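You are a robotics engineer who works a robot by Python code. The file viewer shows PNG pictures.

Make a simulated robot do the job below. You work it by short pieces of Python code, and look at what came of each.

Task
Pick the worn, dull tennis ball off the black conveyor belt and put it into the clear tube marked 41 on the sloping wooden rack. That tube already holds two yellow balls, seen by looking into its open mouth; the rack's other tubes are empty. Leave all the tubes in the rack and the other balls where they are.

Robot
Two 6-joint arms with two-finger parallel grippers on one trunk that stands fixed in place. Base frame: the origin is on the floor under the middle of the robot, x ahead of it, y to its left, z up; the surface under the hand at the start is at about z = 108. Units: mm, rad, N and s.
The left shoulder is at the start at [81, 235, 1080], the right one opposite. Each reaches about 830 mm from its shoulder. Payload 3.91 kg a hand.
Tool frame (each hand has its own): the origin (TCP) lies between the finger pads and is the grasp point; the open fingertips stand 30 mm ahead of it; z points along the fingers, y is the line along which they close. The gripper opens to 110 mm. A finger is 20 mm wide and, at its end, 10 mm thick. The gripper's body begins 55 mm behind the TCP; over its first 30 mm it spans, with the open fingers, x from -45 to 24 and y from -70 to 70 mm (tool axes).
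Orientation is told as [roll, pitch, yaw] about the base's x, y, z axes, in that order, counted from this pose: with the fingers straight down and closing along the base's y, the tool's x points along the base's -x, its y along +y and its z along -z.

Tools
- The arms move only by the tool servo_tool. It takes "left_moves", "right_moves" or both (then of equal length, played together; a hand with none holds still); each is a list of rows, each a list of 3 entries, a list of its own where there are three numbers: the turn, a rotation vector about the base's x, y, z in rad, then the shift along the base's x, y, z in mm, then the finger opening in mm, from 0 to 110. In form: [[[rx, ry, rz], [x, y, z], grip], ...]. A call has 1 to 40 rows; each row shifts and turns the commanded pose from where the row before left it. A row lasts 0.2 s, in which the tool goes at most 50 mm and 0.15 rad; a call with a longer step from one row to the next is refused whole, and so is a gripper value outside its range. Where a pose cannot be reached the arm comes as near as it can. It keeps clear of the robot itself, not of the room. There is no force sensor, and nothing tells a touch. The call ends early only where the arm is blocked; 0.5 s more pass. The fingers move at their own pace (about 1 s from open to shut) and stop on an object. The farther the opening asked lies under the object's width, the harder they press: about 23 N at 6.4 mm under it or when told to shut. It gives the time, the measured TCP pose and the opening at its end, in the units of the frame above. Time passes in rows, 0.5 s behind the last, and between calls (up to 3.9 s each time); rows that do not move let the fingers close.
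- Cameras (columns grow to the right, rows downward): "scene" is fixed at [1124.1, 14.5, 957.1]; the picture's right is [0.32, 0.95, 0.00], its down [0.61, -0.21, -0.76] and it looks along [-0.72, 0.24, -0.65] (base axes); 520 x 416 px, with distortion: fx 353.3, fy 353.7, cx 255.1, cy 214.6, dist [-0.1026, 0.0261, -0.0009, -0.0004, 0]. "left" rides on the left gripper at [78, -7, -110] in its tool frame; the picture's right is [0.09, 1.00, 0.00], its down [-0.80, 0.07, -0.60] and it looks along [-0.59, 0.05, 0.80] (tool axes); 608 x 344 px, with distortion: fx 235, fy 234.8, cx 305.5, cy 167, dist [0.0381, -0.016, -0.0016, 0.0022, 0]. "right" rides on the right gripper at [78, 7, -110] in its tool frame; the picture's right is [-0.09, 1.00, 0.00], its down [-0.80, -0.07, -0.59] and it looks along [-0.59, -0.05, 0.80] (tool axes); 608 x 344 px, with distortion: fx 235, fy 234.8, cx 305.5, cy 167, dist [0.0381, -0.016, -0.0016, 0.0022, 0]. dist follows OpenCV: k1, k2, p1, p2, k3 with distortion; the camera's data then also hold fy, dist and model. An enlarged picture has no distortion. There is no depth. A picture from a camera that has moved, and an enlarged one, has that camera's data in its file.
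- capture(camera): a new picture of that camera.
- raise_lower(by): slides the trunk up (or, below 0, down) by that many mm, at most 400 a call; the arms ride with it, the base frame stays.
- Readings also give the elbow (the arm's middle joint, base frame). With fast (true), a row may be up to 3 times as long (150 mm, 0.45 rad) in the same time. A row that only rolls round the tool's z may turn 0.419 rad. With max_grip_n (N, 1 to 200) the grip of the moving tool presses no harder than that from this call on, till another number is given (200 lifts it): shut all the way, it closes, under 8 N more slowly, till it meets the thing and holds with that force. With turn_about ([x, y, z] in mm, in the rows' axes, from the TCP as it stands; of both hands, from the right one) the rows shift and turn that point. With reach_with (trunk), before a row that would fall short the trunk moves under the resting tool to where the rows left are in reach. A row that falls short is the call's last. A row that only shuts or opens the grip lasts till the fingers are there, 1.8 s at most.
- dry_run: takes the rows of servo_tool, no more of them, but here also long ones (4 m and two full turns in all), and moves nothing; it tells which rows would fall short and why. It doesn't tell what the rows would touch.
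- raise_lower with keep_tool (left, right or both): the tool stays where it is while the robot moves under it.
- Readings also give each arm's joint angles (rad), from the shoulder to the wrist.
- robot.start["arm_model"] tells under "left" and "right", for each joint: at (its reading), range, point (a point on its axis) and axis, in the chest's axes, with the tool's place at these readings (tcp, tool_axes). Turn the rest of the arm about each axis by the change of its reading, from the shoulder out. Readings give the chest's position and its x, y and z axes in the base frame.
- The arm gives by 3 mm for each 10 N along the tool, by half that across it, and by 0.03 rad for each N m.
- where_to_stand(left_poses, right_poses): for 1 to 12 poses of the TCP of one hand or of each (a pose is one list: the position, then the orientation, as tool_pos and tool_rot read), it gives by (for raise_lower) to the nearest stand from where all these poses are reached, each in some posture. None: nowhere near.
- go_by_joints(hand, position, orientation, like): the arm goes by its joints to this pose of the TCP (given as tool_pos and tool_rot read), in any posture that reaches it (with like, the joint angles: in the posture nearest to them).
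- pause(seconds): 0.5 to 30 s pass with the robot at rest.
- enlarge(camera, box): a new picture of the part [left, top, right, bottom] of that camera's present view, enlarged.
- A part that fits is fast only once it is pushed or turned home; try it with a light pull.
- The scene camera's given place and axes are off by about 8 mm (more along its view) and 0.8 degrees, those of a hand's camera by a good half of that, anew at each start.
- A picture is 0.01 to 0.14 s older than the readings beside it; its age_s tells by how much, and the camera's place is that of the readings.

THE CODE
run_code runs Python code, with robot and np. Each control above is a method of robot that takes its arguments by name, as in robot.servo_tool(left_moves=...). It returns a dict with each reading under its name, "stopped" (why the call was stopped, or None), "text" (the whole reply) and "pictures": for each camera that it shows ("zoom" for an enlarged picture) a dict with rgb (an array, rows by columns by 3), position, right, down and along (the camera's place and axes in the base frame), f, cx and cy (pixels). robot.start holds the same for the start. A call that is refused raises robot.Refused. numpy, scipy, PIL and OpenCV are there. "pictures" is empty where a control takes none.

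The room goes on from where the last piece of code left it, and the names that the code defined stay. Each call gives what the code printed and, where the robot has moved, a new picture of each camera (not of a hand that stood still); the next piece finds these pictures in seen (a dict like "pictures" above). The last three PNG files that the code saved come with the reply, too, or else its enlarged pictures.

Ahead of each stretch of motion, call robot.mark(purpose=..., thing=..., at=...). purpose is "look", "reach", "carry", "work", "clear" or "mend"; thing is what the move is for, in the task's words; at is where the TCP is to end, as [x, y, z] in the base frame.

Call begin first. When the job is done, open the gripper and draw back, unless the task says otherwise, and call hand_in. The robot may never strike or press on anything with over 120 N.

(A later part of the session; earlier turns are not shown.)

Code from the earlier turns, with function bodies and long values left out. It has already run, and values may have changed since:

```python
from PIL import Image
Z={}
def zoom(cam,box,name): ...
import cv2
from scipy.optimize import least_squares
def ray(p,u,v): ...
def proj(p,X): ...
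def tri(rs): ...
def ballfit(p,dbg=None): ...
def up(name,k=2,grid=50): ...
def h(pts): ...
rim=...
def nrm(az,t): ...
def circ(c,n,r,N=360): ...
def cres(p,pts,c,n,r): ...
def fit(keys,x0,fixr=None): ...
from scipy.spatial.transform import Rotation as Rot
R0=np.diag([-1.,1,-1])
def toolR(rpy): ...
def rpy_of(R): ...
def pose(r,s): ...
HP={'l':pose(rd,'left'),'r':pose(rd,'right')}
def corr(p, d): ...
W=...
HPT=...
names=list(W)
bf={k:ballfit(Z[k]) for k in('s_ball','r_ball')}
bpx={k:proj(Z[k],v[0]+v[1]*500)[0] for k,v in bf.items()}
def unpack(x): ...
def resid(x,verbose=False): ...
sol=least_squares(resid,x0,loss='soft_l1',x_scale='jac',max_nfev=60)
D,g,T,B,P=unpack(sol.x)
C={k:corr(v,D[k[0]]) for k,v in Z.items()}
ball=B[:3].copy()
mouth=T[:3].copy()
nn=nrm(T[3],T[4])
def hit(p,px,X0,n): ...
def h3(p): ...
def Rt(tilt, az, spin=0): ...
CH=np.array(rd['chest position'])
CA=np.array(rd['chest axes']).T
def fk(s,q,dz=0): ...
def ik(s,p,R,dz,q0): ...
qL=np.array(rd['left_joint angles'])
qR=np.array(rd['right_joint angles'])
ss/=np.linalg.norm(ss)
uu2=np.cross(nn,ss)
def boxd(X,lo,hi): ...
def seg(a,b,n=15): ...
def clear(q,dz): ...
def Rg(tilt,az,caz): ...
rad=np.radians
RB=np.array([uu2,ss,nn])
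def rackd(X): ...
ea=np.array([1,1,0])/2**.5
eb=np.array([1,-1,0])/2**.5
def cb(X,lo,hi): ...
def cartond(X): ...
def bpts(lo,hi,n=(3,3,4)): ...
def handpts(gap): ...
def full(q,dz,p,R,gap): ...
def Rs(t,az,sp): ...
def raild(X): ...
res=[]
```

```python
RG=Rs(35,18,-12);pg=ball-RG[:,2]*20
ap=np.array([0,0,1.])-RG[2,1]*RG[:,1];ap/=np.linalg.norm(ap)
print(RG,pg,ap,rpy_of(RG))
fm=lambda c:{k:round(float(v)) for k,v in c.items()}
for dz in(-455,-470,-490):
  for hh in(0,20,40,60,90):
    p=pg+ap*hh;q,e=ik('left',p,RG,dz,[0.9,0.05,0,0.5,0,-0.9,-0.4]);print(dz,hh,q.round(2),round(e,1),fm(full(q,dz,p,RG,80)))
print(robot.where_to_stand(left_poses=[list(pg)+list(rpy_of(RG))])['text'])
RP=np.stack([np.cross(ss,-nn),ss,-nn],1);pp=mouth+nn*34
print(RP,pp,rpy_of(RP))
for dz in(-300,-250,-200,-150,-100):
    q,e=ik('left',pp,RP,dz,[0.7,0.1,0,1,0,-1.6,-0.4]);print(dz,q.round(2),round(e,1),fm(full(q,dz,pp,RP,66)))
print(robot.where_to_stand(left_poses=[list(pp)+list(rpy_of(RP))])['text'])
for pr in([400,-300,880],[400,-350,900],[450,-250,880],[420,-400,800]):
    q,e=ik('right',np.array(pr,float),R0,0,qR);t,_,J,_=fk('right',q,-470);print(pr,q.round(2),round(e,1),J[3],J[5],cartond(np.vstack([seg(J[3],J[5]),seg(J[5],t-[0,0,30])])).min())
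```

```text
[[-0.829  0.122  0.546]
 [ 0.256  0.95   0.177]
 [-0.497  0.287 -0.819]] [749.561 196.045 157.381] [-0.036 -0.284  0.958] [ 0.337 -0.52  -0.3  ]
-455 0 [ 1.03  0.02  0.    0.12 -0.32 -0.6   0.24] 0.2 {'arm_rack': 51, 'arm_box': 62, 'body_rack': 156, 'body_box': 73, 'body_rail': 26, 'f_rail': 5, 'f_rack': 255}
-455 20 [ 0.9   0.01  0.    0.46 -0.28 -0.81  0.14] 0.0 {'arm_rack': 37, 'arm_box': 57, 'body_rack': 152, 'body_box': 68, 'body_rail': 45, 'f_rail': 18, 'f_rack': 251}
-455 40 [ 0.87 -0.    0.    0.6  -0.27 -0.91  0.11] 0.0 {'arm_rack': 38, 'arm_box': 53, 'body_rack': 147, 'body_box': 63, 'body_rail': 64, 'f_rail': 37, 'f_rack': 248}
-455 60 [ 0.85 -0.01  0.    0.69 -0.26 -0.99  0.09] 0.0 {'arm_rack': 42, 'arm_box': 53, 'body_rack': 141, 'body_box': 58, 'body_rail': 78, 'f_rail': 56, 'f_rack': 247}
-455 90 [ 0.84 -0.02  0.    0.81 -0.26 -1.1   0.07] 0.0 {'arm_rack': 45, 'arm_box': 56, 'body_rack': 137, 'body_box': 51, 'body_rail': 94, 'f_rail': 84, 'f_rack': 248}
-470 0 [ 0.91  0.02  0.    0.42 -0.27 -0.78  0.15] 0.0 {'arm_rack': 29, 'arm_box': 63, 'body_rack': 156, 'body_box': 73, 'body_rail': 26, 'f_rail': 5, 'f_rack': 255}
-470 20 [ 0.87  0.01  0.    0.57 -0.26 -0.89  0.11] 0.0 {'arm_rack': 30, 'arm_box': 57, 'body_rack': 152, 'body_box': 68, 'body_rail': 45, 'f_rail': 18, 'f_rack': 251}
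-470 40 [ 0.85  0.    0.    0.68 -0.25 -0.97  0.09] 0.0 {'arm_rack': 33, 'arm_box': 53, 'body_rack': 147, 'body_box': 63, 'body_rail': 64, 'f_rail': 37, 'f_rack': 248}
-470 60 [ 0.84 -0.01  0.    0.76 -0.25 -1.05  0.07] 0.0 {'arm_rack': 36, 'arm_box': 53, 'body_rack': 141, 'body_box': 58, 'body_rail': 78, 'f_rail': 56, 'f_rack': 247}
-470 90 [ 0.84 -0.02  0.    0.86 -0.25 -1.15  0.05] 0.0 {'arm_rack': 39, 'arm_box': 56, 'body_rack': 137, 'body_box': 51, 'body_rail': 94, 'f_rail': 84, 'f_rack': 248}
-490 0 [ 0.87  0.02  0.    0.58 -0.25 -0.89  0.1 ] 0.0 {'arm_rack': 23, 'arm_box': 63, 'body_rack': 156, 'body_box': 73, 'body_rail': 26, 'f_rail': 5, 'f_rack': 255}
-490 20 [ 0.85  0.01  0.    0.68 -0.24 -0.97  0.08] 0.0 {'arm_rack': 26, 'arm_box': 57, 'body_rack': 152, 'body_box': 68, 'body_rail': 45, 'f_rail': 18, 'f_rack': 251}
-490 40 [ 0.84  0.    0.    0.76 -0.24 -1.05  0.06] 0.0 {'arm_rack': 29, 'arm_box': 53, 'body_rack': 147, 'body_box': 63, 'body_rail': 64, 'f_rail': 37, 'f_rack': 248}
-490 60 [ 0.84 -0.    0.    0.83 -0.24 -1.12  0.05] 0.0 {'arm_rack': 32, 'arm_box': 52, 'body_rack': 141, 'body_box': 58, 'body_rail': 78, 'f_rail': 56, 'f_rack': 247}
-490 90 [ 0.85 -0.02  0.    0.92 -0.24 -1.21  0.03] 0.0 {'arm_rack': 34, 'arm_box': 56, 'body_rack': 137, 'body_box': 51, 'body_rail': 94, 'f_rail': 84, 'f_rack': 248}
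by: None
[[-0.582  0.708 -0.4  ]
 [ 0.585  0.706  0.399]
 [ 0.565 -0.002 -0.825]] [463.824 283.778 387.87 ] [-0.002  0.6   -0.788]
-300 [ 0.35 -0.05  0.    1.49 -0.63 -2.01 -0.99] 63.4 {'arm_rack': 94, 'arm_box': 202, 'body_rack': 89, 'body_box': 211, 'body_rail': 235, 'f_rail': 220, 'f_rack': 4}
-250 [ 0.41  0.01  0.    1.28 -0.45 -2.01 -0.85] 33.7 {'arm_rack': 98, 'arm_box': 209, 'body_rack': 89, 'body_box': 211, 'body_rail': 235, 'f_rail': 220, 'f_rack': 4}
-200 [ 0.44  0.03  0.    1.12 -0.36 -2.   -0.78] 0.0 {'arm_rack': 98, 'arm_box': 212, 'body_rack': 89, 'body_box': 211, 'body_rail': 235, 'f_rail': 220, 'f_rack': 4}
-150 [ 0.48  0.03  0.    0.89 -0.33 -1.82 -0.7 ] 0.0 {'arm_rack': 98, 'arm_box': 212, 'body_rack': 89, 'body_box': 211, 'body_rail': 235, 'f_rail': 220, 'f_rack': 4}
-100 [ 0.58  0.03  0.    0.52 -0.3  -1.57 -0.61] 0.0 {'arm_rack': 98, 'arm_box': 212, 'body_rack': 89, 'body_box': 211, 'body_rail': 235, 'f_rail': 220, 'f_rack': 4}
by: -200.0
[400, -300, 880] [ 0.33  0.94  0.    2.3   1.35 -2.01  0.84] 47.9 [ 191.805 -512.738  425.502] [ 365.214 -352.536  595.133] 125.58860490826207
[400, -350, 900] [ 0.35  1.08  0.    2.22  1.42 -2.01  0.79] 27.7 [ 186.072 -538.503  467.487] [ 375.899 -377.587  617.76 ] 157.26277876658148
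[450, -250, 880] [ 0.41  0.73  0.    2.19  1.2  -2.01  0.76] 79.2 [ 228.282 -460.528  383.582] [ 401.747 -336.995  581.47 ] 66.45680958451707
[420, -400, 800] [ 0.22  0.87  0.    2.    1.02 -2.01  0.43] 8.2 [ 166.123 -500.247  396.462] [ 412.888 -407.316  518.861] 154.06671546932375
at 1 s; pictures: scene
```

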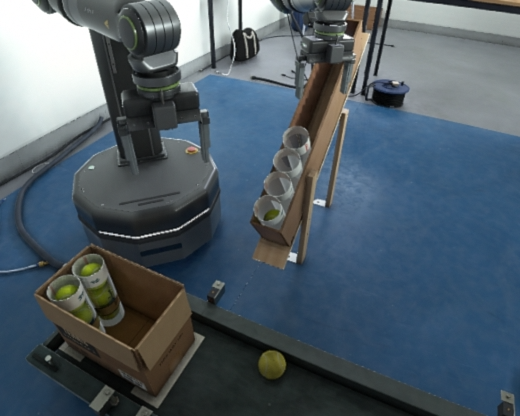

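```python
def row(p0,Ra,p1,Rb,g):return [list(map(float,Rot.from_matrix(Rb@Ra.T).as_rotvec())),list(map(float,np.array(p1)-p0)),float(g)]
pl,Rl=HP['l'];pr0,Rr=HP['r']
park=np.array([420,-400,760.])
for up_ in(440,470,500,540):
    d=robot.dry_run(left_moves=[row(pl,Rl,pl,Rl,110),row(pl,Rl,pg+[0,0,up_],RG,80)],right_moves=[row(pr0,Rr,park,Rr,110),row(park,Rr,park,Rr,110)]);print(up_,d['text'])
for t,az,sp in((35,18,-12),(38,15,-12),(40,15,-12),(43,15,-12),(45,15,-12)):
  for hh in(0,20,50):
    R=Rs(t,az,sp);p=ball-R[:,2]*20+[0,0,hh]
    print(t,az,hh,robot.where_to_stand(left_poses=[list(p)+list(rpy_of(R))])['text'])
```

```text
440 left hand would fall short: row 2 (row 2: the arm is stretched; short by 11.0 mm and 0.017 rad; the last pose is in reach with the trunk moved by -150.0 mm; with reach_with the robot looks for a place from which the rows are in reach)
right hand would fall short: row 1, 2 (row 1: the arm would meet the robot's body; short by 481.0 mm and 0.0 rad; another posture of the arm reaches the last pose; with reach_with the robot looks for a place from which the rows are in reach)
470 right hand would fall short: row 1, 2 (row 1: the arm would meet the robot's body; short by 481.0 mm and 0.0 rad; another posture of the arm reaches the last pose; with reach_with the robot looks for a place from which the rows are in reach)
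500 right hand would fall short: row 1, 2 (row 1: the arm would meet the robot's body; short by 481.0 mm and 0.0 rad; another posture of the arm reaches the last pose; with reach_with the robot looks for a place from which the rows are in reach)
540 right hand would fall short: row 1, 2 (row 1: the arm would meet the robot's body; short by 481.0 mm and 0.0 rad; another posture of the arm reaches the last pose; with reach_with the robot looks for a place from which the rows are in reach)
35 18 0 by: None
35 18 20 by: None
35 18 50 by: None
38 15 0 by: None
38 15 20 by: None
38 15 50 by: -500.0
40 15 0 by: None
40 15 20 by: None
40 15 50 by: -500.0
43 15 0 by: None
43 15 20 by: -500.0
43 15 50 by: -500.0
45 15 0 by: None
45 15 20 by: -500.0
45 15 50 by: -500.0
at 1 s; pictures: scene
```

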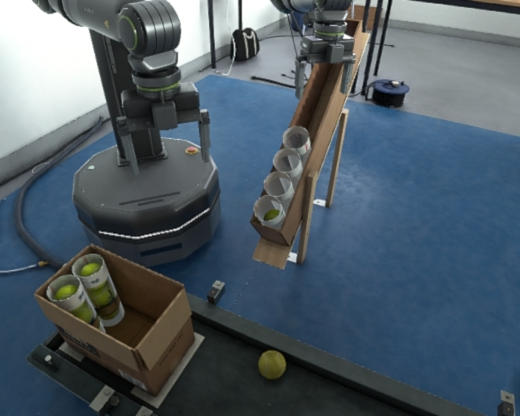

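```python
def path(ps,Rs_,gs,n,ease=True):
    # smooth path through waypoints, n rows; returns poses
    from scipy.interpolate import CubicSpline,PchipInterpolator
    from scipy.spatial.transform import RotationSpline
    ps=np.array(ps,float)
    dl=[max(np.linalg.norm(ps[i+1]-ps[i]),300*Rot.from_matrix(Rs_[i+1]@Rs_[i].T).magnitude(),1e-3) for i in range(len(ps)-1)]
    s=np.r_[0,np.cumsum(dl)];s/=s[-1]
    t=np.linspace(0,1,n+1)
    if ease:t=0.45*t+0.55*(0.5-0.5*np.cos(np.pi*t))
    Pp=PchipInterpolator(s,ps)(t)
    rv=np.array([Rot.from_matrix(R@Rs_[0].T).as_rotvec() for R in Rs_])
    Rr=[Rot.from_rotvec(v).as_matrix()@Rs_[0] for v in PchipInterpolator(s,rv)(t)]
    return Pp,Rr,np.interp(t,s,gs)
def rows(pa):
    Pp,Rr,G=pa
    o=[row(Pp[i],Rr[i],Pp[i+1],Rr[i+1],G[i+1]) for i in range(len(Pp)-1)]
    print('max step',max(np.linalg.norm(r[1]) for r in o).round(1),max(np.linalg.norm(r[0]) for r in o).round(3))
    return o
for via,park in(([620,-200,700],[540,-450,760]),([615,-150,680],[500,-470,740])):
    pa=path([pr0,via,park],[Rr]*3,[110]*3,16)
    print(robot.dry_run(right_moves=rows(pa))['text'])
    q=qR
    for p,R in list(zip(*pa[:2]))[::4]:
        q,e=ik('right',p,R,0,q);print(p,q.round(2),round(e,1))
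    t,_,J,_=fk('right',q,-480);F,Bd=handpts(110);X=np.vstack([F,Bd])@R0.T+t
    print(J[3],J[5],t,cartond(seg(J[3],J[5])).min(),cartond(X).min())
for X in([540,-450,0],[540,-450,250],[200,-450,0],[200,-450,300]):
    print(X,proj(corr(robot.start['pictures']['scene'],D['s']),np.array(X,float)),proj(corr(robot.start['pictures']['right'],D['r']),np.array(X,float)))
```

```text
max step 42.4 0.0
every row is in reach
[597.3  56.7 657.7] [ 0.98 -0.34  0.    0.52 -0.1  -1.47  0.5 ] 0.0
[614.9   -45.644 672.53 ] [ 0.83 -0.19  0.    0.86 -0.06 -1.66  0.32] 0.0
[ 619.976 -203.87   700.762] [ 0.73  0.09  0.    1.12  0.13 -1.84  0.14] 0.0
[ 585.258 -356.66   735.114] [ 0.63  0.43  0.    1.3   0.42 -1.94  0.05] 0.0
[ 540. -450.  760.] [ 0.52  0.68  0.    1.39  0.66 -1.94  0.02] 0.0
[ 263.917 -441.808  380.559] [ 540.414 -449.436  470.006] [ 540. -450.  280.] 194.62223559595483 79.57356780458655
max step 44.3 0.0
every row is in reach
[597.3  56.7 657.7] [ 0.98 -0.34  0.    0.52 -0.1  -1.47  0.5 ] 0.0
[612.638 -50.659 667.876] [ 0.82 -0.19  0.    0.88 -0.06 -1.66  0.31] 0.0
[ 609.711 -215.22   689.487] [ 0.69  0.11  0.    1.16  0.14 -1.83  0.13] 0.0
[ 556.503 -373.692  718.288] [ 0.53  0.47  0.    1.39  0.46 -1.93  0.05] 0.0
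[ 500. -470.  740.] [ 0.39  0.75  0.    1.49  0.75 -1.89  0.04] 0.0
[ 219.639 -466.816  374.719] [ 500.415 -469.435  450.006] [ 500. -470.  260.] 207.0682987873155 99.96761901000704
[540, -450, 0] [[ 20.411 383.33 ]] [[124.337  21.979]]
[540, -450, 250] [[-26.883 334.404]] [[45.454 35.29 ]]
[200, -450, 0] [[ 33.331 289.909]] [[  53.19 -155.7 ]]
[200, -450, 300] [[ -7.338 224.32 ]] [[568.8  403.06]]
at 1 s; pictures: scene
```

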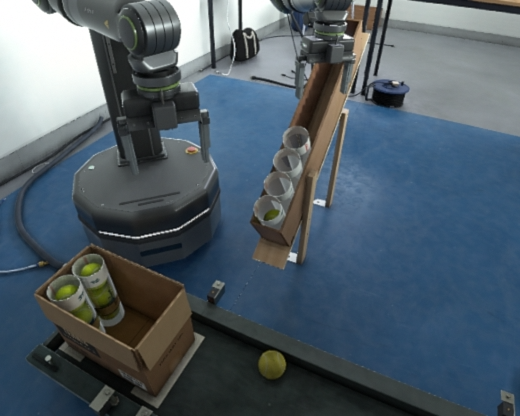

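```python
ppre=pg+ap*60
paL=path([pl,ppre+[0,0,470]],[Rl,RG],[110,80],16)
paR=path([pr0,[620,-200,700],[540,-450,760]],[Rr]*3,[110]*3,16)
L_,R_=rows(paL),rows(paR)
d=robot.dry_run(left_moves=L_,right_moves=R_);print(d['text'])
if 'every row is in reach' in d['text']:
    robot.mark(purpose='reach',thing='worn tennis ball',at=[float(v) for v in pg])
    r=robot.servo_tool(left_moves=L_,right_moves=R_);print(r['text'])
```

```text
max step 35.5 0.053
max step 42.4 0.0
every row is in reach
clock: 6.0
left_tool_pos: [745.7, 175.8, 683.5]
left_tool_rot: [0.342, -0.514, -0.308]
left_finger_gap: 80.2
left_joint angles: [0.822, -0.012, 0.0, 0.796, -0.26, -1.059, 0.061]
left_elbow: [355.9, 198.5, 854.1]
right_tool_pos: [538.7, -453.4, 761.8]
right_tool_rot: [-0.001, 0.002, -0.002]
right_finger_gap: 109.9
right_joint angles: [0.506, 0.695, 0.0, 1.415, 0.681, -1.937, 0.026]
right_elbow: [257.4, -448.3, 860.3]
left joints allow a turn about the tool's z of: [2.967, -2.793]
right joints allow a turn about the tool's z of: [2.967, -2.967]
trunk travel left (down, up): [-575.0, 365.0]
chest position: [5.5, -1.7, 1084.1]
chest axes: [[1.0, 0.0, -0.0047], [0.0, 1.0, 0.0015], [0.0047, -0.0015, 1.0]]
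at 6 s; pictures: scene, right, left
```

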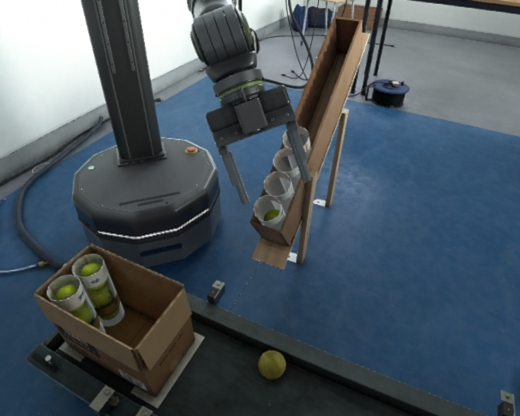

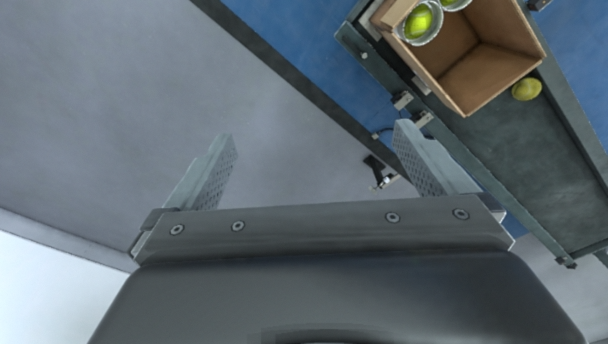

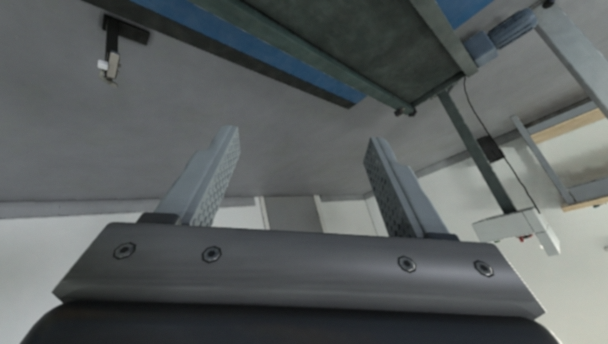

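```python
def setchest(r):
    global CH,CA
    CH=np.array(r['chest position'],float);CA=np.array(r['chest axes'],float).T
setchest(r)
q=np.array(r['left_joint angles']);p,R=pose(r,'left')
t,Rf,J,_=fk('left',q);print(t,J[3],p,r['left_elbow'])
for dz in(-200,-300,-350,-400,-470):print(dz,fm(full(q,dz,p+[0,0,dz],R,80)))
robot.mark(purpose='reach',thing='worn tennis ball',at=[float(v) for v in pg])
r=robot.raise_lower(by=-330);print(r['text'])
```

```text
[744.323 176.316 684.154] [355.181 195.823 854.915] [745.7 175.8 683.5] [355.9, 198.5, 854.1]
-200 {'arm_rack': 202, 'arm_box': 221, 'body_rack': 227, 'body_box': 181, 'body_rail': 322, 'f_rail': 303, 'f_rack': 308}
-300 {'arm_rack': 130, 'arm_box': 137, 'body_rack': 165, 'body_box': 103, 'body_rail': 224, 'f_rail': 208, 'f_rack': 261}
-350 {'arm_rack': 94, 'arm_box': 103, 'body_rack': 146, 'body_box': 76, 'body_rail': 176, 'f_rail': 162, 'f_rack': 247}
-400 {'arm_rack': 67, 'arm_box': 78, 'body_rack': 132, 'body_box': 55, 'body_rail': 130, 'f_rail': 119, 'f_rack': 243}
-470 {'arm_rack': 40, 'arm_box': 48, 'body_rack': 142, 'body_box': 55, 'body_rail': 75, 'f_rail': 55, 'f_rack': 248}
clock: 10.5
left_tool_pos: [745.0, 178.3, 355.2]
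left_tool_rot: [0.342, -0.514, -0.308]
left_finger_gap: 80.2
left_joint angles: [0.824, -0.012, 0.0, 0.794, -0.258, -1.061, 0.061]
left_elbow: [352.8, 199.3, 522.8]
right_tool_pos: [539.0, -453.6, 431.3]
right_tool_rot: [-0.001, 0.002, -0.002]
right_finger_gap: 109.9
right_joint angles: [0.51, 0.693, 0.0, 1.41, 0.679, -1.937, 0.023]
right_elbow: [261.9, -446.3, 532.6]
trunk travel left (down, up): [-245.0, 695.0]
chest position: [1.8, 0.2, 752.8]
chest axes: [[1.0, 0.0, -0.0047], [0.0, 1.0, 0.0014], [0.0047, -0.0014, 1.0]]
at 10 s; pictures: scene, right, left
```

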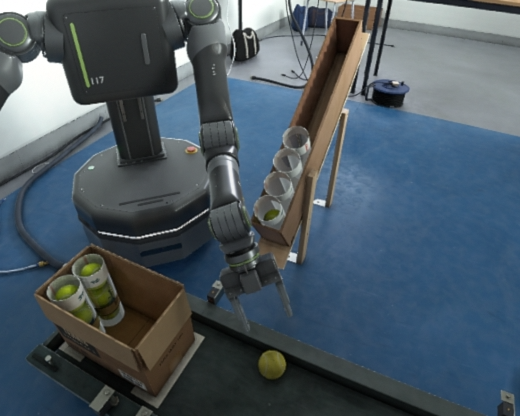

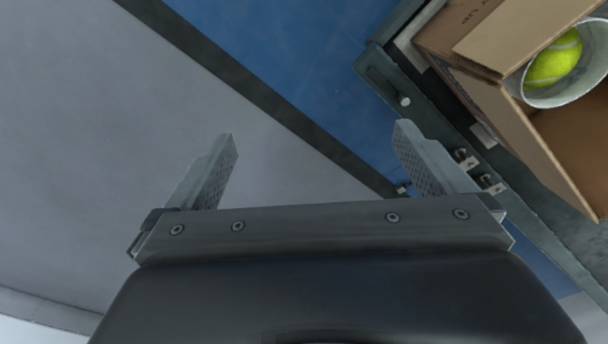

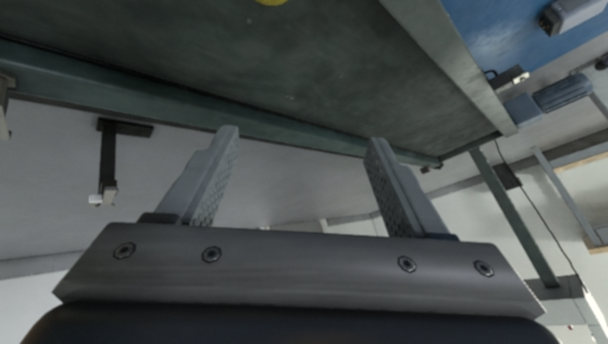

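```python
setchest(r)
q=np.array(r['left_joint angles']);p,R=pose(r,'left')
t,Rf,J,_=fk('left',q);print(t,J[3])
zoom('scene',[150,70,330,290],'s_arm2')
c=corr(Z['s_arm2'],D['s']);im=cv2.resize(Z['s_arm2']['rgb'],None,fx=2,fy=2,interpolation=cv2.INTER_CUBIC)
for X,rr in [((J[1]+J[3])/2,55),(J[3],65),(J[4],46),((J[4]+J[5])/2,46),(J[5],46)]:
    u=proj(c,X)[0]*2;dep=(X-c['position'])@c['along']
    cv2.circle(im,tuple(int(v) for v in u),int(2*c['f']*rr/dep),(255,0,0),1)
Image.fromarray(im).save('s_arm2_u.png')
print(fm(full(q,-140,p+[0,0,-140],R,80)))
pr,Rr_=pose(r,'right');F,Bd=handpts(110);X=np.vstack([F,Bd*[1,-1,1]])@Rr_.T+pr-[0,0,140];print(cartond(X).min(),X[:,2].min())
```

```text
[740.697 177.778 353.063] [351.935 197.562 524.126]
s_arm2 {'f': 656.7, 'cx': 288.9, 'cy': 275.1, 'rgb': (417, 520, 3)}
{'arm_rack': 38, 'arm_box': 49, 'body_rack': 139, 'body_box': 56, 'body_rail': 77, 'f_rail': 56, 'f_rack': 246}
83.15351980247728 261.21507515411537
at 10 s; pictures: s_arm2.png, s_arm2_u.png
```

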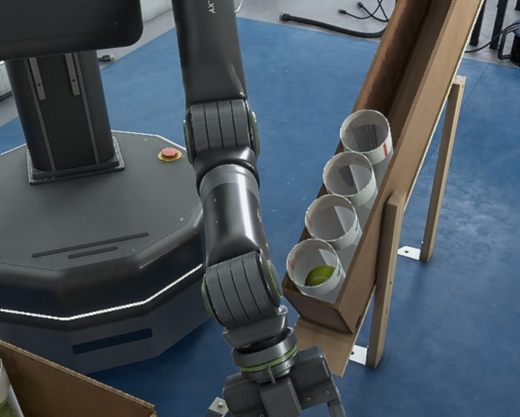

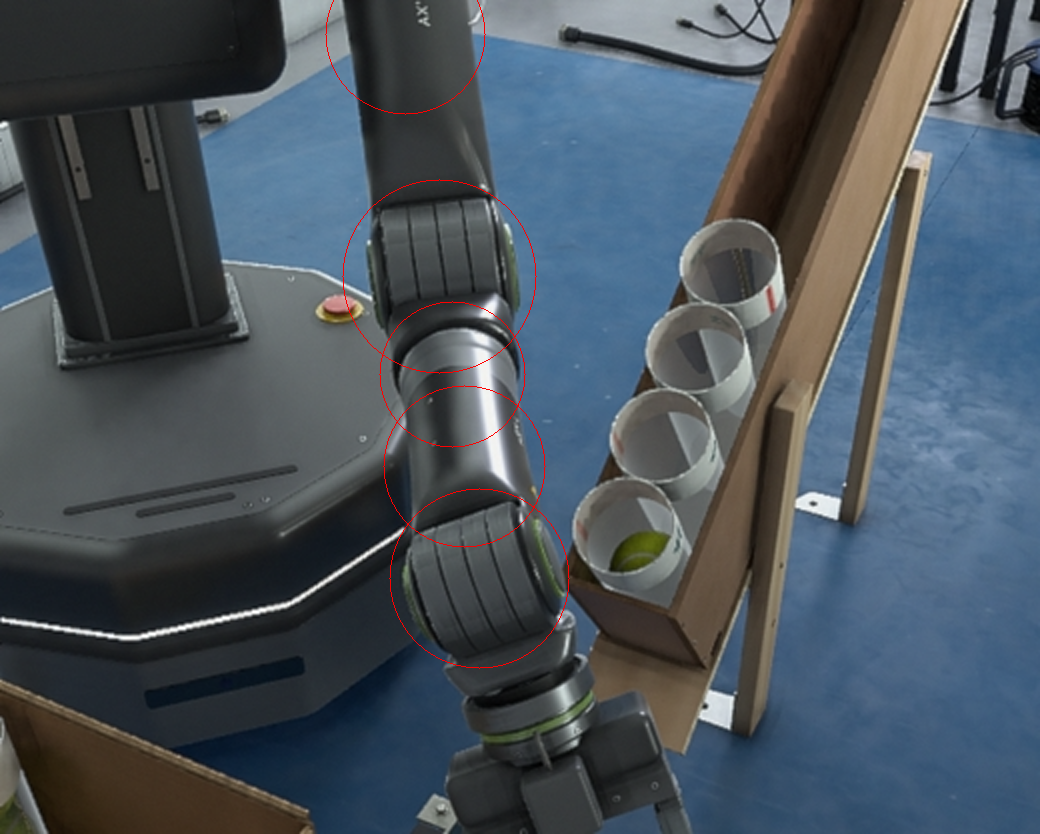

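```python
r=robot.raise_lower(by=-140);print(r['text'])
setchest(r)
```

```text
clock: 12.7
left_tool_pos: [745.1, 179.8, 214.7]
left_tool_rot: [0.342, -0.514, -0.308]
left_finger_gap: 80.2
left_joint angles: [0.827, -0.01, 0.0, 0.785, -0.258, -1.052, 0.063]
left_elbow: [353.7, 199.6, 386.3]
right_tool_pos: [538.8, -453.4, 292.8]
right_tool_rot: [-0.001, 0.002, 0.0]
right_finger_gap: 109.9
right_joint angles: [0.51, 0.693, 0.0, 1.403, 0.675, -1.932, 0.019]
right_elbow: [260.4, -445.8, 391.5]
trunk travel left (down, up): [-105.0, 835.0]
chest position: [2.5, -0.3, 615.3]
chest axes: [[1.0, 0.0, -0.0048], [0.0, 1.0, 0.0014], [0.0048, -0.0014, 1.0]]
at 13 s; pictures: scene, right, left
```

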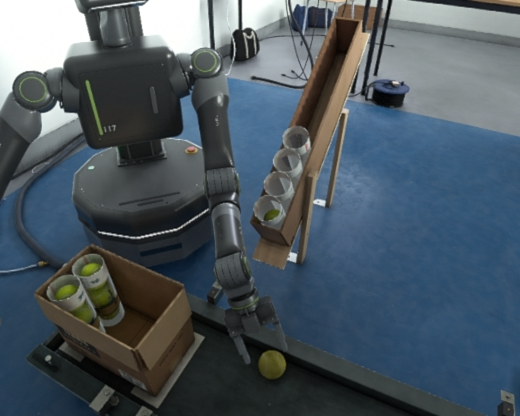

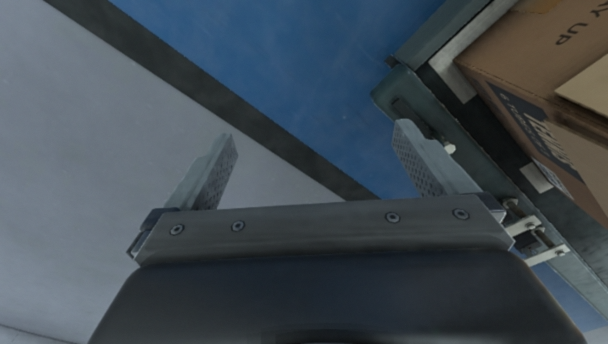

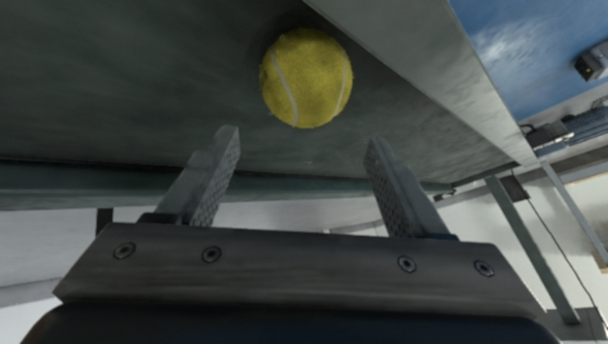

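```python
zoom('left',[200,0,480,158],'l_ball')
cl=corr(Z['l_ball'],D['l'])
b3=ballfit(cl);b1=ballfit(C['s_ball']);b2=ballfit(C['r_ball'])
print('by size',b3[0]+b3[1]*32.6/np.sin(b3[2]))
X,e=tri([b1[:2],b2[:2],b3[:2]]);print(X,e,np.linalg.norm(X-b3[0])*np.sin(b3[2]))
p,R=pose(r,'left');print('tool',(X-p)@R,(b3[0]+b3[1]*32.6/np.sin(b3[2])-p)@R,(ball-p)@R)
im=cv2.resize(np.clip(Z['l_ball']['rgb']*1.6,0,255).astype(np.uint8),None,fx=2,fy=2,interpolation=cv2.INTER_CUBIC)
for b_,z_,col in((356,146,(255,0,0)),(308,146,(255,0,0)),(356,108.5,(0,255,255))):
    L=np.array([ea*a+eb*b_+[0,0,z_] for a in np.linspace(660,1100,30)])
    for u in proj(cl,L)*2:cv2.circle(im,tuple(int(v) for v in u),2,col,-1)
for u in proj(cl,b3[0]+circ(b3[1]*np.cos(b3[2]),b3[1],np.sin(b3[2]),40)*100)*2:cv2.circle(im,tuple(int(v) for v in u),2,(255,0,255),-1)
Image.fromarray(im).save('l_ball_u.png')
```

```text
l_ball {'f': 517.6, 'cx': 231.3, 'cy': 362.8, 'rgb': (346, 608, 3)}
by size [767.371 197.328 139.948]
[761.03  198.061 144.048] [np.float64(1.3655417314571694), np.float64(1.7032826445587212), np.float64(1.938346605401027)] 31.285865239671708
tool [26.339 -1.28  69.882] [22.899 -2.358 76.558] [28.706 -0.793 72.355]
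at 13 s; pictures: l_ball.png, l_ball_u.png
```

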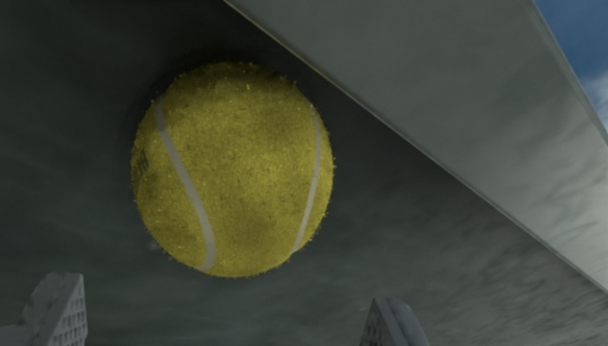

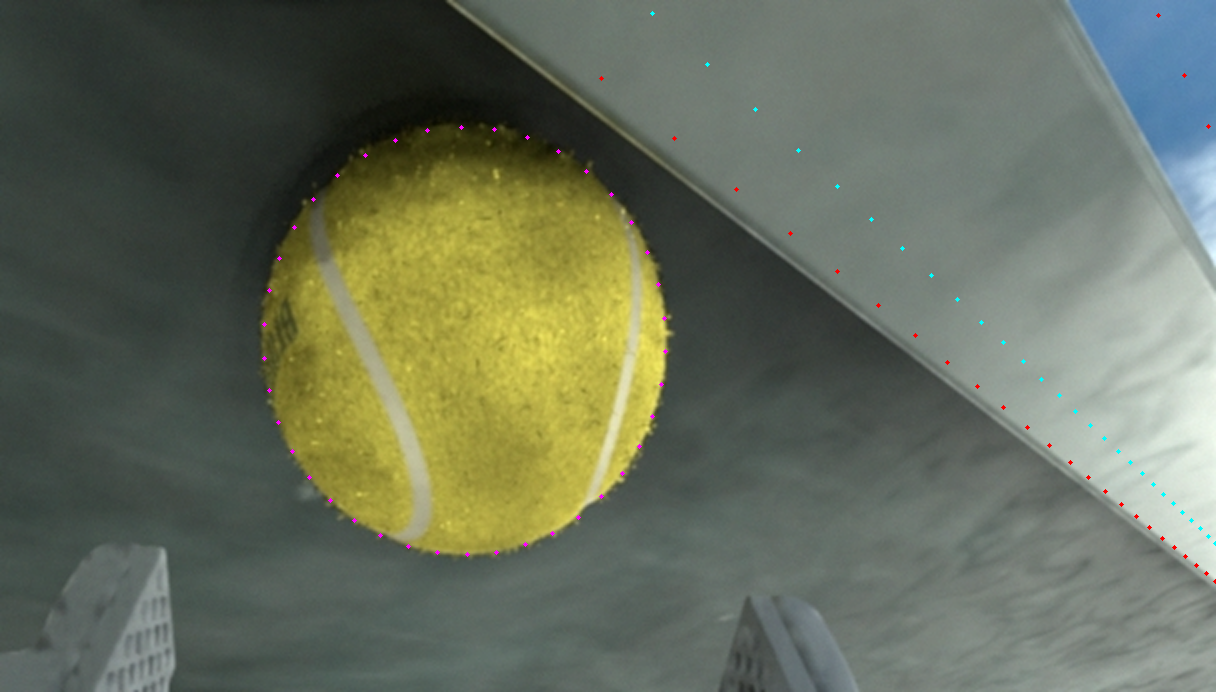

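```python
zoom('scene',[210,290,320,388],'s_hb')
cs=corr(Z['s_hb'],D['s'])
im=cv2.resize(np.clip(Z['s_hb']['rgb']*1.7,0,255).astype(np.uint8),None,fx=2,fy=2,interpolation=cv2.INTER_CUBIC)
pts=[[-g[0],s*y,g[3]] for s in(-1,1) for y in g[1:3]]+[[sx*g[4],s*40.1,30] for s in(-1,1) for sx in(-1,1)]
U=(proj(cs,np.array(pts)@R.T+p)+.5)*2-.5
for u in U:cv2.circle(im,tuple(int(round(v)) for v in u),2,(255,0,0),-1)
print(U, 'mm/px',(p-cs['position'])@cs['along']/cs['f']/2)
Image.fromarray(im).save('s_hb_u.png')
zoom('left',[90,100,520,300],'l_f2')
cl2=corr(Z['l_f2'],D['l'])
im=cv2.resize(np.clip(Z['l_f2']['rgb']*1.5,0,255).astype(np.uint8),None,fx=2,fy=2,interpolation=cv2.INTER_CUBIC)
pts=[[g[0],s*y,g[3]] for s in(-1,1) for y in g[1:3]]+[[sx*g[4],s*40.1,30] for s in(-1,1) for sx in(-1,1)]
U=(proj(cl2,np.array(pts)@R.T+p)+.5)*2-.5
for u in U:cv2.circle(im,tuple(int(round(v)) for v in u),2,(255,0,0),-1)
Image.fromarray(im).save('l_f2_u.png');print(U)
print((Z['l_f2']['position']-p)@R,(Z['l_f']['position']-HP['l'][0])@HP['l'][1])
```

```text
s_hb {'f': 1434.5, 'cx': 218.0, 'cy': -307.4, 'rgb': (417, 520, 3)}
[[261.544 365.989]
 [334.603 340.51 ]
 [586.552 252.643]
 [513.008 278.292]
 [400.08  626.133]
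 [398.959 585.755]
 [675.619 531.159]
 [668.216 492.802]] mm/px 0.27525178864483596
l_f2 {'f': 338.9, 'cx': 306.4, 'cy': 125.6, 'rgb': (346, 608, 3)}
[[ 113.874  476.611]
 [ 362.608  489.509]
 [1139.606  529.799]
 [ 924.779  518.659]
 [ 432.229  203.603]
 [ 426.756  127.04 ]
 [ 786.782  231.285]
 [ 808.453  159.471]]
[  77.944   -7.409 -109.692] [  79.415   -5.24  -109.61 ]
at 13 s; pictures: s_hb_u.png, l_f2.png, l_f2_u.png
```

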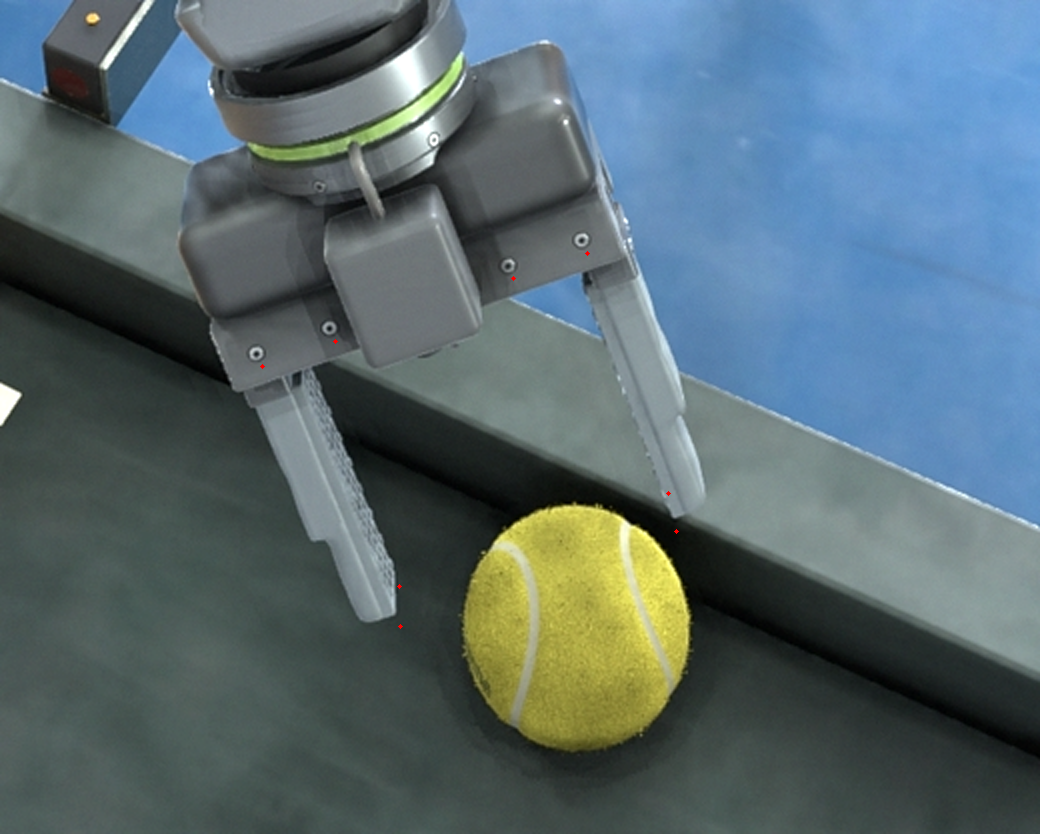

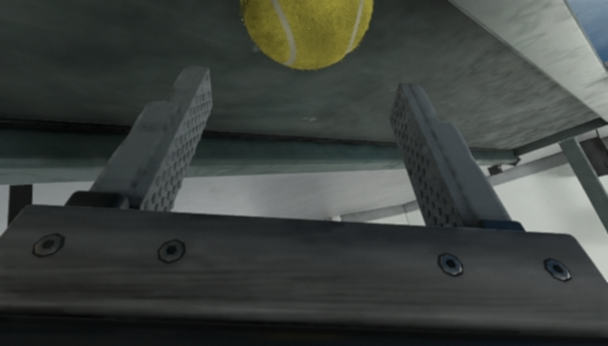

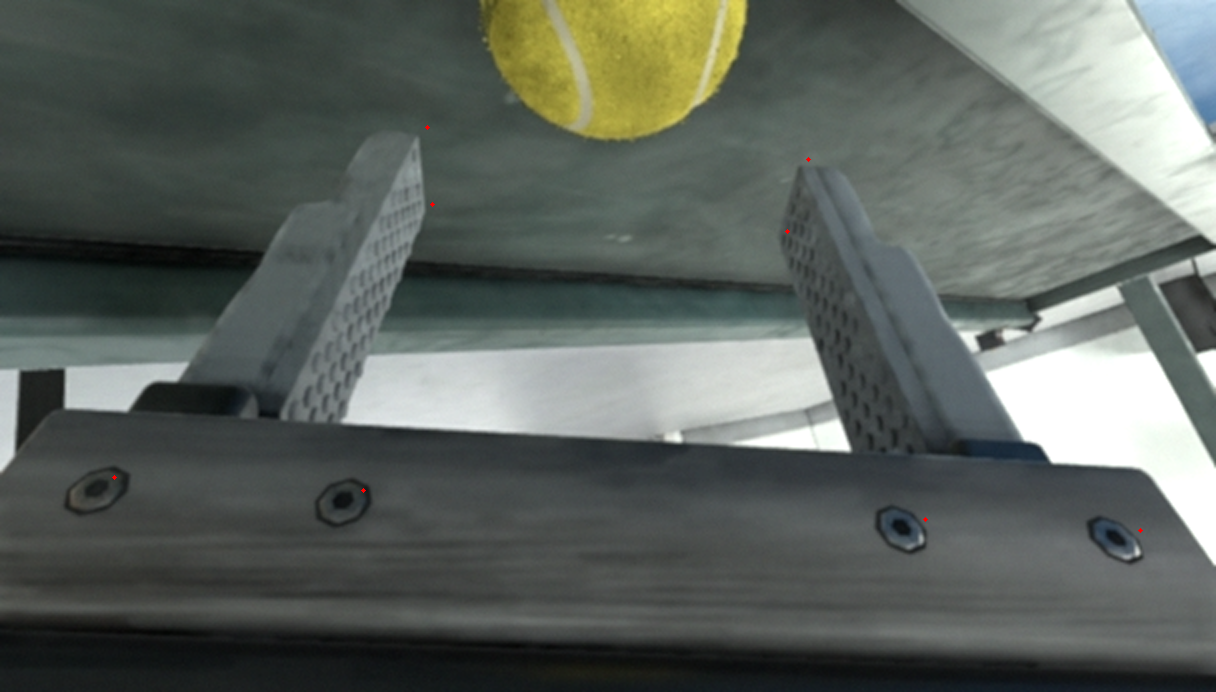

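```python
SH={'L0':HP['l'],'R0':HP['r'],'L1':(p.copy(),R.copy())}
shot_of={k:('L0' if k[0]=='l' else 'R0') for k in Z if k[0]!='s'};shot_of['l_ball']=shot_of['l_f2']='L1'
def camC(pz):
    Cm=np.stack([pz['right'],pz['down'],pz['along']],1).astype(float);u,_,vt=np.linalg.svd(Cm);return u@vt
MN={'l':(np.array([78,-7,-110.]),SH['L1'][1].T@camC(Z['l_f2'])),'r':(np.array([78,7,-110.]),SH['R0'][1].T@camC(Z['r_f']))}
def handcam(pz,side_,d,ps):
    q=dict(pz);q['position']=ps[0]+ps[1]@MN[side_][0];q['right'],q['down'],q['along']=(ps[1]@MN[side_][1]).T
    return corr(q,d)
HP2=[(a,{'l':'L0','r':'R0'}[b],c_,d_,e_,f_,55) for a,b,c_,d_,e_,f_ in HPT]
HP2+=[('s_hb','L1','o',-1,-1,(255,353),0),('s_hb','L1','i',-1,-1,(329,328),0),('s_hb','L1','i',-1,1,(508,266),0),('s_hb','L1','o',-1,1,(582,240),0),
('s_hb','L1','t',-1,-1,(395,613),40.1),('s_hb','L1','t',-1,1,(672,518),40.1),
('l_f2','L1','t',1,-1,(418,135),40.1),('l_f2','L1','t',-1,-1,(425,211),40.1),('l_f2','L1','t',1,1,(802,167),40.1),('l_f2','L1','t',-1,1,(780,239),40.1)]
bf['l_ball']=ballfit(Z['l_ball']);bpx['l_ball']=proj(Z['l_ball'],bf['l_ball'][0]+500*bf['l_ball'][1])[0]
RAIL=[('s_hb',1,h([(0,78),(690,377),(1039,525)])),('s_hb',0,h([(0,203),(500,443),(1039,685)])),('l_ball',0,h([(448,0),(800,265),(1215,585)])),('l_ball',1,h([(1068,0),(1215,270)])),
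('r_ball',0,np.array([(243,0),(530,285.)])),('r_ball',1,np.array([(415,0),(607,205.)]))]
NP=len(names)*3
def unpack2(x):
    D,g,T,B,P=unpack(x[:37+NP]);y=x[37+NP:]
    S={k:(SH[k][0]+y[4+6*i:7+6*i],Rot.from_rotvec(y[7+6*i:10+6*i]).as_matrix()@SH[k][1]) for i,k in enumerate(SH)}
    return D,g,T,B,P,y[:4],S,y[4:].reshape(-1,6)
used=set([a[0] for a in HP2]+[k for n in W for k in W[n]]+[k[0] for k in rim]+list(bf)+[a[0] for a in RAIL])
def resid2(x,verbose=False):
    D,g,T,B,P,RL,S,off=unpack2(x);out=[(off[:,:3]/1.5).ravel(),(off[:,3:]/0.004).ravel()]
    C={k:(corr(Z[k],D['s']) if k[0]=='s' else handcam(Z[k],k[0],D[k[0]],S[shot_of[k]])) for k in used}
    for k,s,a in(('s',np.array([6,6,12]),0.012),('l',np.array([4,4,8]),0.008),('r',np.array([4,4,8]),0.008)):
        out+=[D[k][:3]/s,D[k][3:]/a]
    out.append([(g[4]-10)/1.0,(g[5]-30)/0.5,(B[2]-B[3]-108)/1.5])
    for pic,hd,kind,sx,sy,px,hg in HP2:
        t={'t':[sx*g[4],sy*hg,g[5]],'o':[sx*g[0],sy*g[1],g[3]],'i':[sx*g[0],sy*g[2],g[3]]}[kind]
        e=(proj(C[pic],S[hd][0]+S[hd][1]@np.array(t))[0]-h(px));out.append(e/((1.5 if kind=='t' else 0.7) if pic[0]=='s' else 0.7))
        if verbose and hd=='L1':print(pic,kind,sx,sy,e)
    for n,X in zip(names,P):
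        for pic,px in W[n].items():
            e=proj(C[pic],X)[0]-h(px);out.append(e/(2. if 'box' in n or 'rack' in n else 0.8))
    for k in rim:
        e=cres(C[k[0]],rim[k],T[:3]+k[1]*T[6:9],nrm(T[3],T[4]),T[5]);out.append(e/3)
    for k in bf:
        e=proj(C[k],B[:3])[0]-bpx[k];out.append(e/1.5)
        ea_=(np.arcsin(B[3]/np.linalg.norm(B[:3]-C[k]['position']))-bf[k][2])*Z[k]['f'];out.append([ea_/1.0])
        if verbose:print(k,e,ea_)
    for k,i,pts in RAIL:
        dv=ea*np.cos(RL[3])+eb*np.sin(RL[3]);A=ea*680+eb*RL[i]+[0,0,RL[2]]
        nv=np.cross(dv,A-C[k]['position']);nv/=np.linalg.norm(nv)
        e=np.array([ray(C[k],*u)[1]@nv*Z[k]['f'] for u in pts]);out.append(e/3)
        if verbose:print('rail',k,i,e)
    return np.concatenate([np.ravel(o) for o in out])
sol2=least_squares(resid2,np.r_[sol.x,356,308,146,0,np.zeros(18)],loss='soft_l1',x_scale='jac',max_nfev=30)
resid2(sol2.x,True)
D2,g2,T2,B2,P2,RL,S2,off=unpack2(sol2.x)
print(D2,g2,T2,nrm(T2[3],T2[4]),B2,RL,off,sep='\n')
print('ball in tool',(B2[:3]-S2['L1'][0])@S2['L1'][1],'eb',B2[:3]@eb)
```

```text
s_hb o -1 -1 [0.748 0.154]
s_hb i -1 -1 [ 0.252 -0.042]
s_hb i -1 1 [-0.092 -0.05 ]
s_hb o -1 1 [-0.319  0.161]
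s_hb t -1 -1 [ 0.113 -0.799]
s_hb t -1 1 [-0.987 -0.473]
l_f2 t 1 -1 [0.414 0.007]
l_f2 t -1 -1 [ 0.07  -0.001]
l_f2 t 1 1 [-1.301 -0.387]
l_f2 t -1 1 [-0.71  -0.662]
s_ball [-0.634  0.63 ] -0.5287867770898205
r_ball [0.151 0.115] -0.013923565611152773
l_ball [ 0.505 -0.316] 0.5746269060428691
rail s_hb 1 [-0.398 -0.293  1.065]
rail s_hb 0 [ 4.509 -1.233 -0.534]
rail l_ball 0 [-0.71   1.374  1.459]
rail l_ball 1 [-0.726 -1.297]
rail r_ball 0 [-0.895 -0.653]
rail r_ball 1 [1.189 0.867]
{'s': array([ 7.38 ,  3.68 ,  4.069, -0.002,  0.015, -0.   ]), 'l': array([ 0.123, -6.123, 11.352,  0.006,  0.006, -0.001]), 'r': array([-4.535, -0.331, -4.546,  0.001, -0.003, -0.001])}
[ 21.611  45.725  25.098 -62.298   9.355  29.95 ]
[452.178 296.66  359.321  -0.784   0.597  36.356 -43.242  43.299  40.367]
[ 0.398 -0.397  0.827]
[762.563 199.378 141.253  32.453]
[356.332 310.983 143.485   0.002]
[[ 1.234 -0.702 -1.062 -0.001 -0.001  0.001]
 [ 0.136  0.497 -0.308  0.002 -0.002  0.001]
 [-2.305 -0.086  0.723  0.002 -0.    -0.001]]
ball in tool [25.27  -0.618 75.098] eb 398.2323025593067
at 13 s; pictures: none, as the robot has not moved
```

```python
D,g,T,B=D2,g2,T2,B2
ball=B[:3].copy();mouth=T[:3].copy();nn=nrm(T[3],T[4])
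pt,Rtr=S2['L1'];bt=(ball-pt)@Rtr
sh=Rtr@(bt-np.array([1,0,19.5]))
q,e=ik('left',p+sh,R,0,np.array(r['left_joint angles']));print(sh,q,e,fm(full(q,0,pt+sh,Rtr,80)))
L_=rows(path([p,p+sh],[R,R],[80,80],6))+[[[0,0,0],[0,0,0],80],[[0,0,0],[0,0,0],55]]
d=robot.dry_run(left_moves=L_);print(d['text'])
if 'every row is in reach' in d['text']:
    robot.mark(purpose='reach',thing='worn tennis ball',at=[float(v) for v in p+sh])
    r=robot.servo_tool(left_moves=L_,max_grip_n=20);print(r['text'])
```

```text
[ 10.001  15.882 -57.692] [ 1.048  0.024  0.     0.123 -0.291 -0.623  0.21 ] 0.06836421627051359 {'arm_rack': 50, 'arm_box': 63, 'body_rack': 156, 'body_box': 74, 'body_rail': 27, 'f_rail': 5, 'f_rack': 256}
max step 12.9 0.0
every row is in reach
clock: 16.1
left_tool_pos: [754.9, 195.2, 156.3]
left_tool_rot: [0.335, -0.518, -0.304]
left_finger_gap: 64.5
left_joint angles: [0.962, 0.019, 0.0, 0.314, -0.274, -0.719, 0.168]
left_elbow: [386.0, 199.3, 424.2]
right_tool_pos: [539.7, -453.4, 292.9]
right_tool_rot: [-0.001, 0.002, 0.0]
right_finger_gap: 109.9
right_joint angles: [0.511, 0.695, 0.0, 1.407, 0.679, -1.937, 0.021]
right_elbow: [259.6, -446.1, 389.6]
left joints allow a turn about the tool's z of: [3.142, -2.793]
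trunk travel left (down, up): [-105.0, 835.0]
chest position: [1.9, 0.9, 613.1]
chest axes: [[1.0, 0.0, -0.0048], [0.0, 1.0, 0.0014], [0.0048, -0.0014, 1.0]]
at 16 s; pictures: scene, left
```

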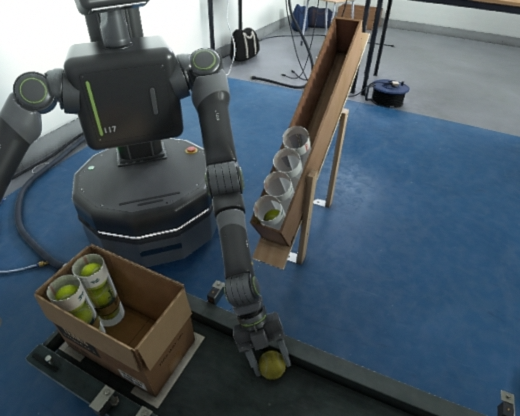

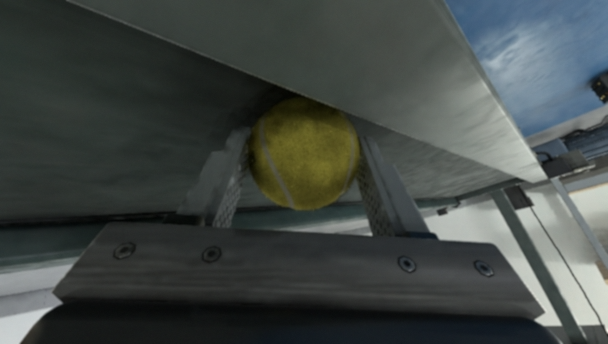

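```python
robot.mark(purpose='carry',thing='worn tennis ball',at=[float(v) for v in mouth+nn*33])
r=robot.raise_lower(by=320);print(r['text']);setchest(r)
p,R=pose(r,'left')
zoom('left',[220,75,390,225],'l_held')
cl=handcam(Z['l_held'],'l',D['l'],(p,R))
b=ballfit(cl);print('ball in tool',(b[0]+b[1]*32.45/np.sin(b[2])-p)@R)
im=cv2.resize(np.clip(Z['l_held']['rgb']*1.4,0,255).astype(np.uint8),None,fx=2,fy=2,interpolation=cv2.INTER_CUBIC)
for u in proj(cl,b[0]+circ(b[1]*np.cos(b[2]),b[1],np.sin(b[2]),40)*100)*2:cv2.circle(im,tuple(int(v) for v in u),2,(255,0,255),-1)
Image.fromarray(im).save('l_held_u.png')
```

```text
clock: 20.5
left_tool_pos: [756.8, 194.6, 475.9]
left_tool_rot: [0.335, -0.518, -0.302]
left_finger_gap: 64.5
left_joint angles: [0.955, 0.017, 0.0, 0.323, -0.278, -0.723, 0.169]
left_elbow: [382.8, 203.0, 740.9]
right_tool_pos: [538.5, -453.3, 611.6]
right_tool_rot: [-0.001, 0.002, 0.0]
right_finger_gap: 109.9
right_joint angles: [0.506, 0.695, 0.0, 1.414, 0.681, -1.937, 0.024]
right_elbow: [259.8, -446.4, 708.2]
trunk travel left (down, up): [-425.0, 515.0]
chest position: [4.8, -1.0, 933.2]
chest axes: [[1.0, 0.0, -0.005], [0.0, 1.0, 0.0014], [0.005, -0.0014, 1.0]]
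l_held {'f': 543.7, 'cx': 305.4, 'cy': 211.4, 'rgb': (346, 608, 3)}
ball in tool [-0.22   0.035 20.075]
at 21 s; pictures: scene, right, left, l_held.png, l_held_u.png
```

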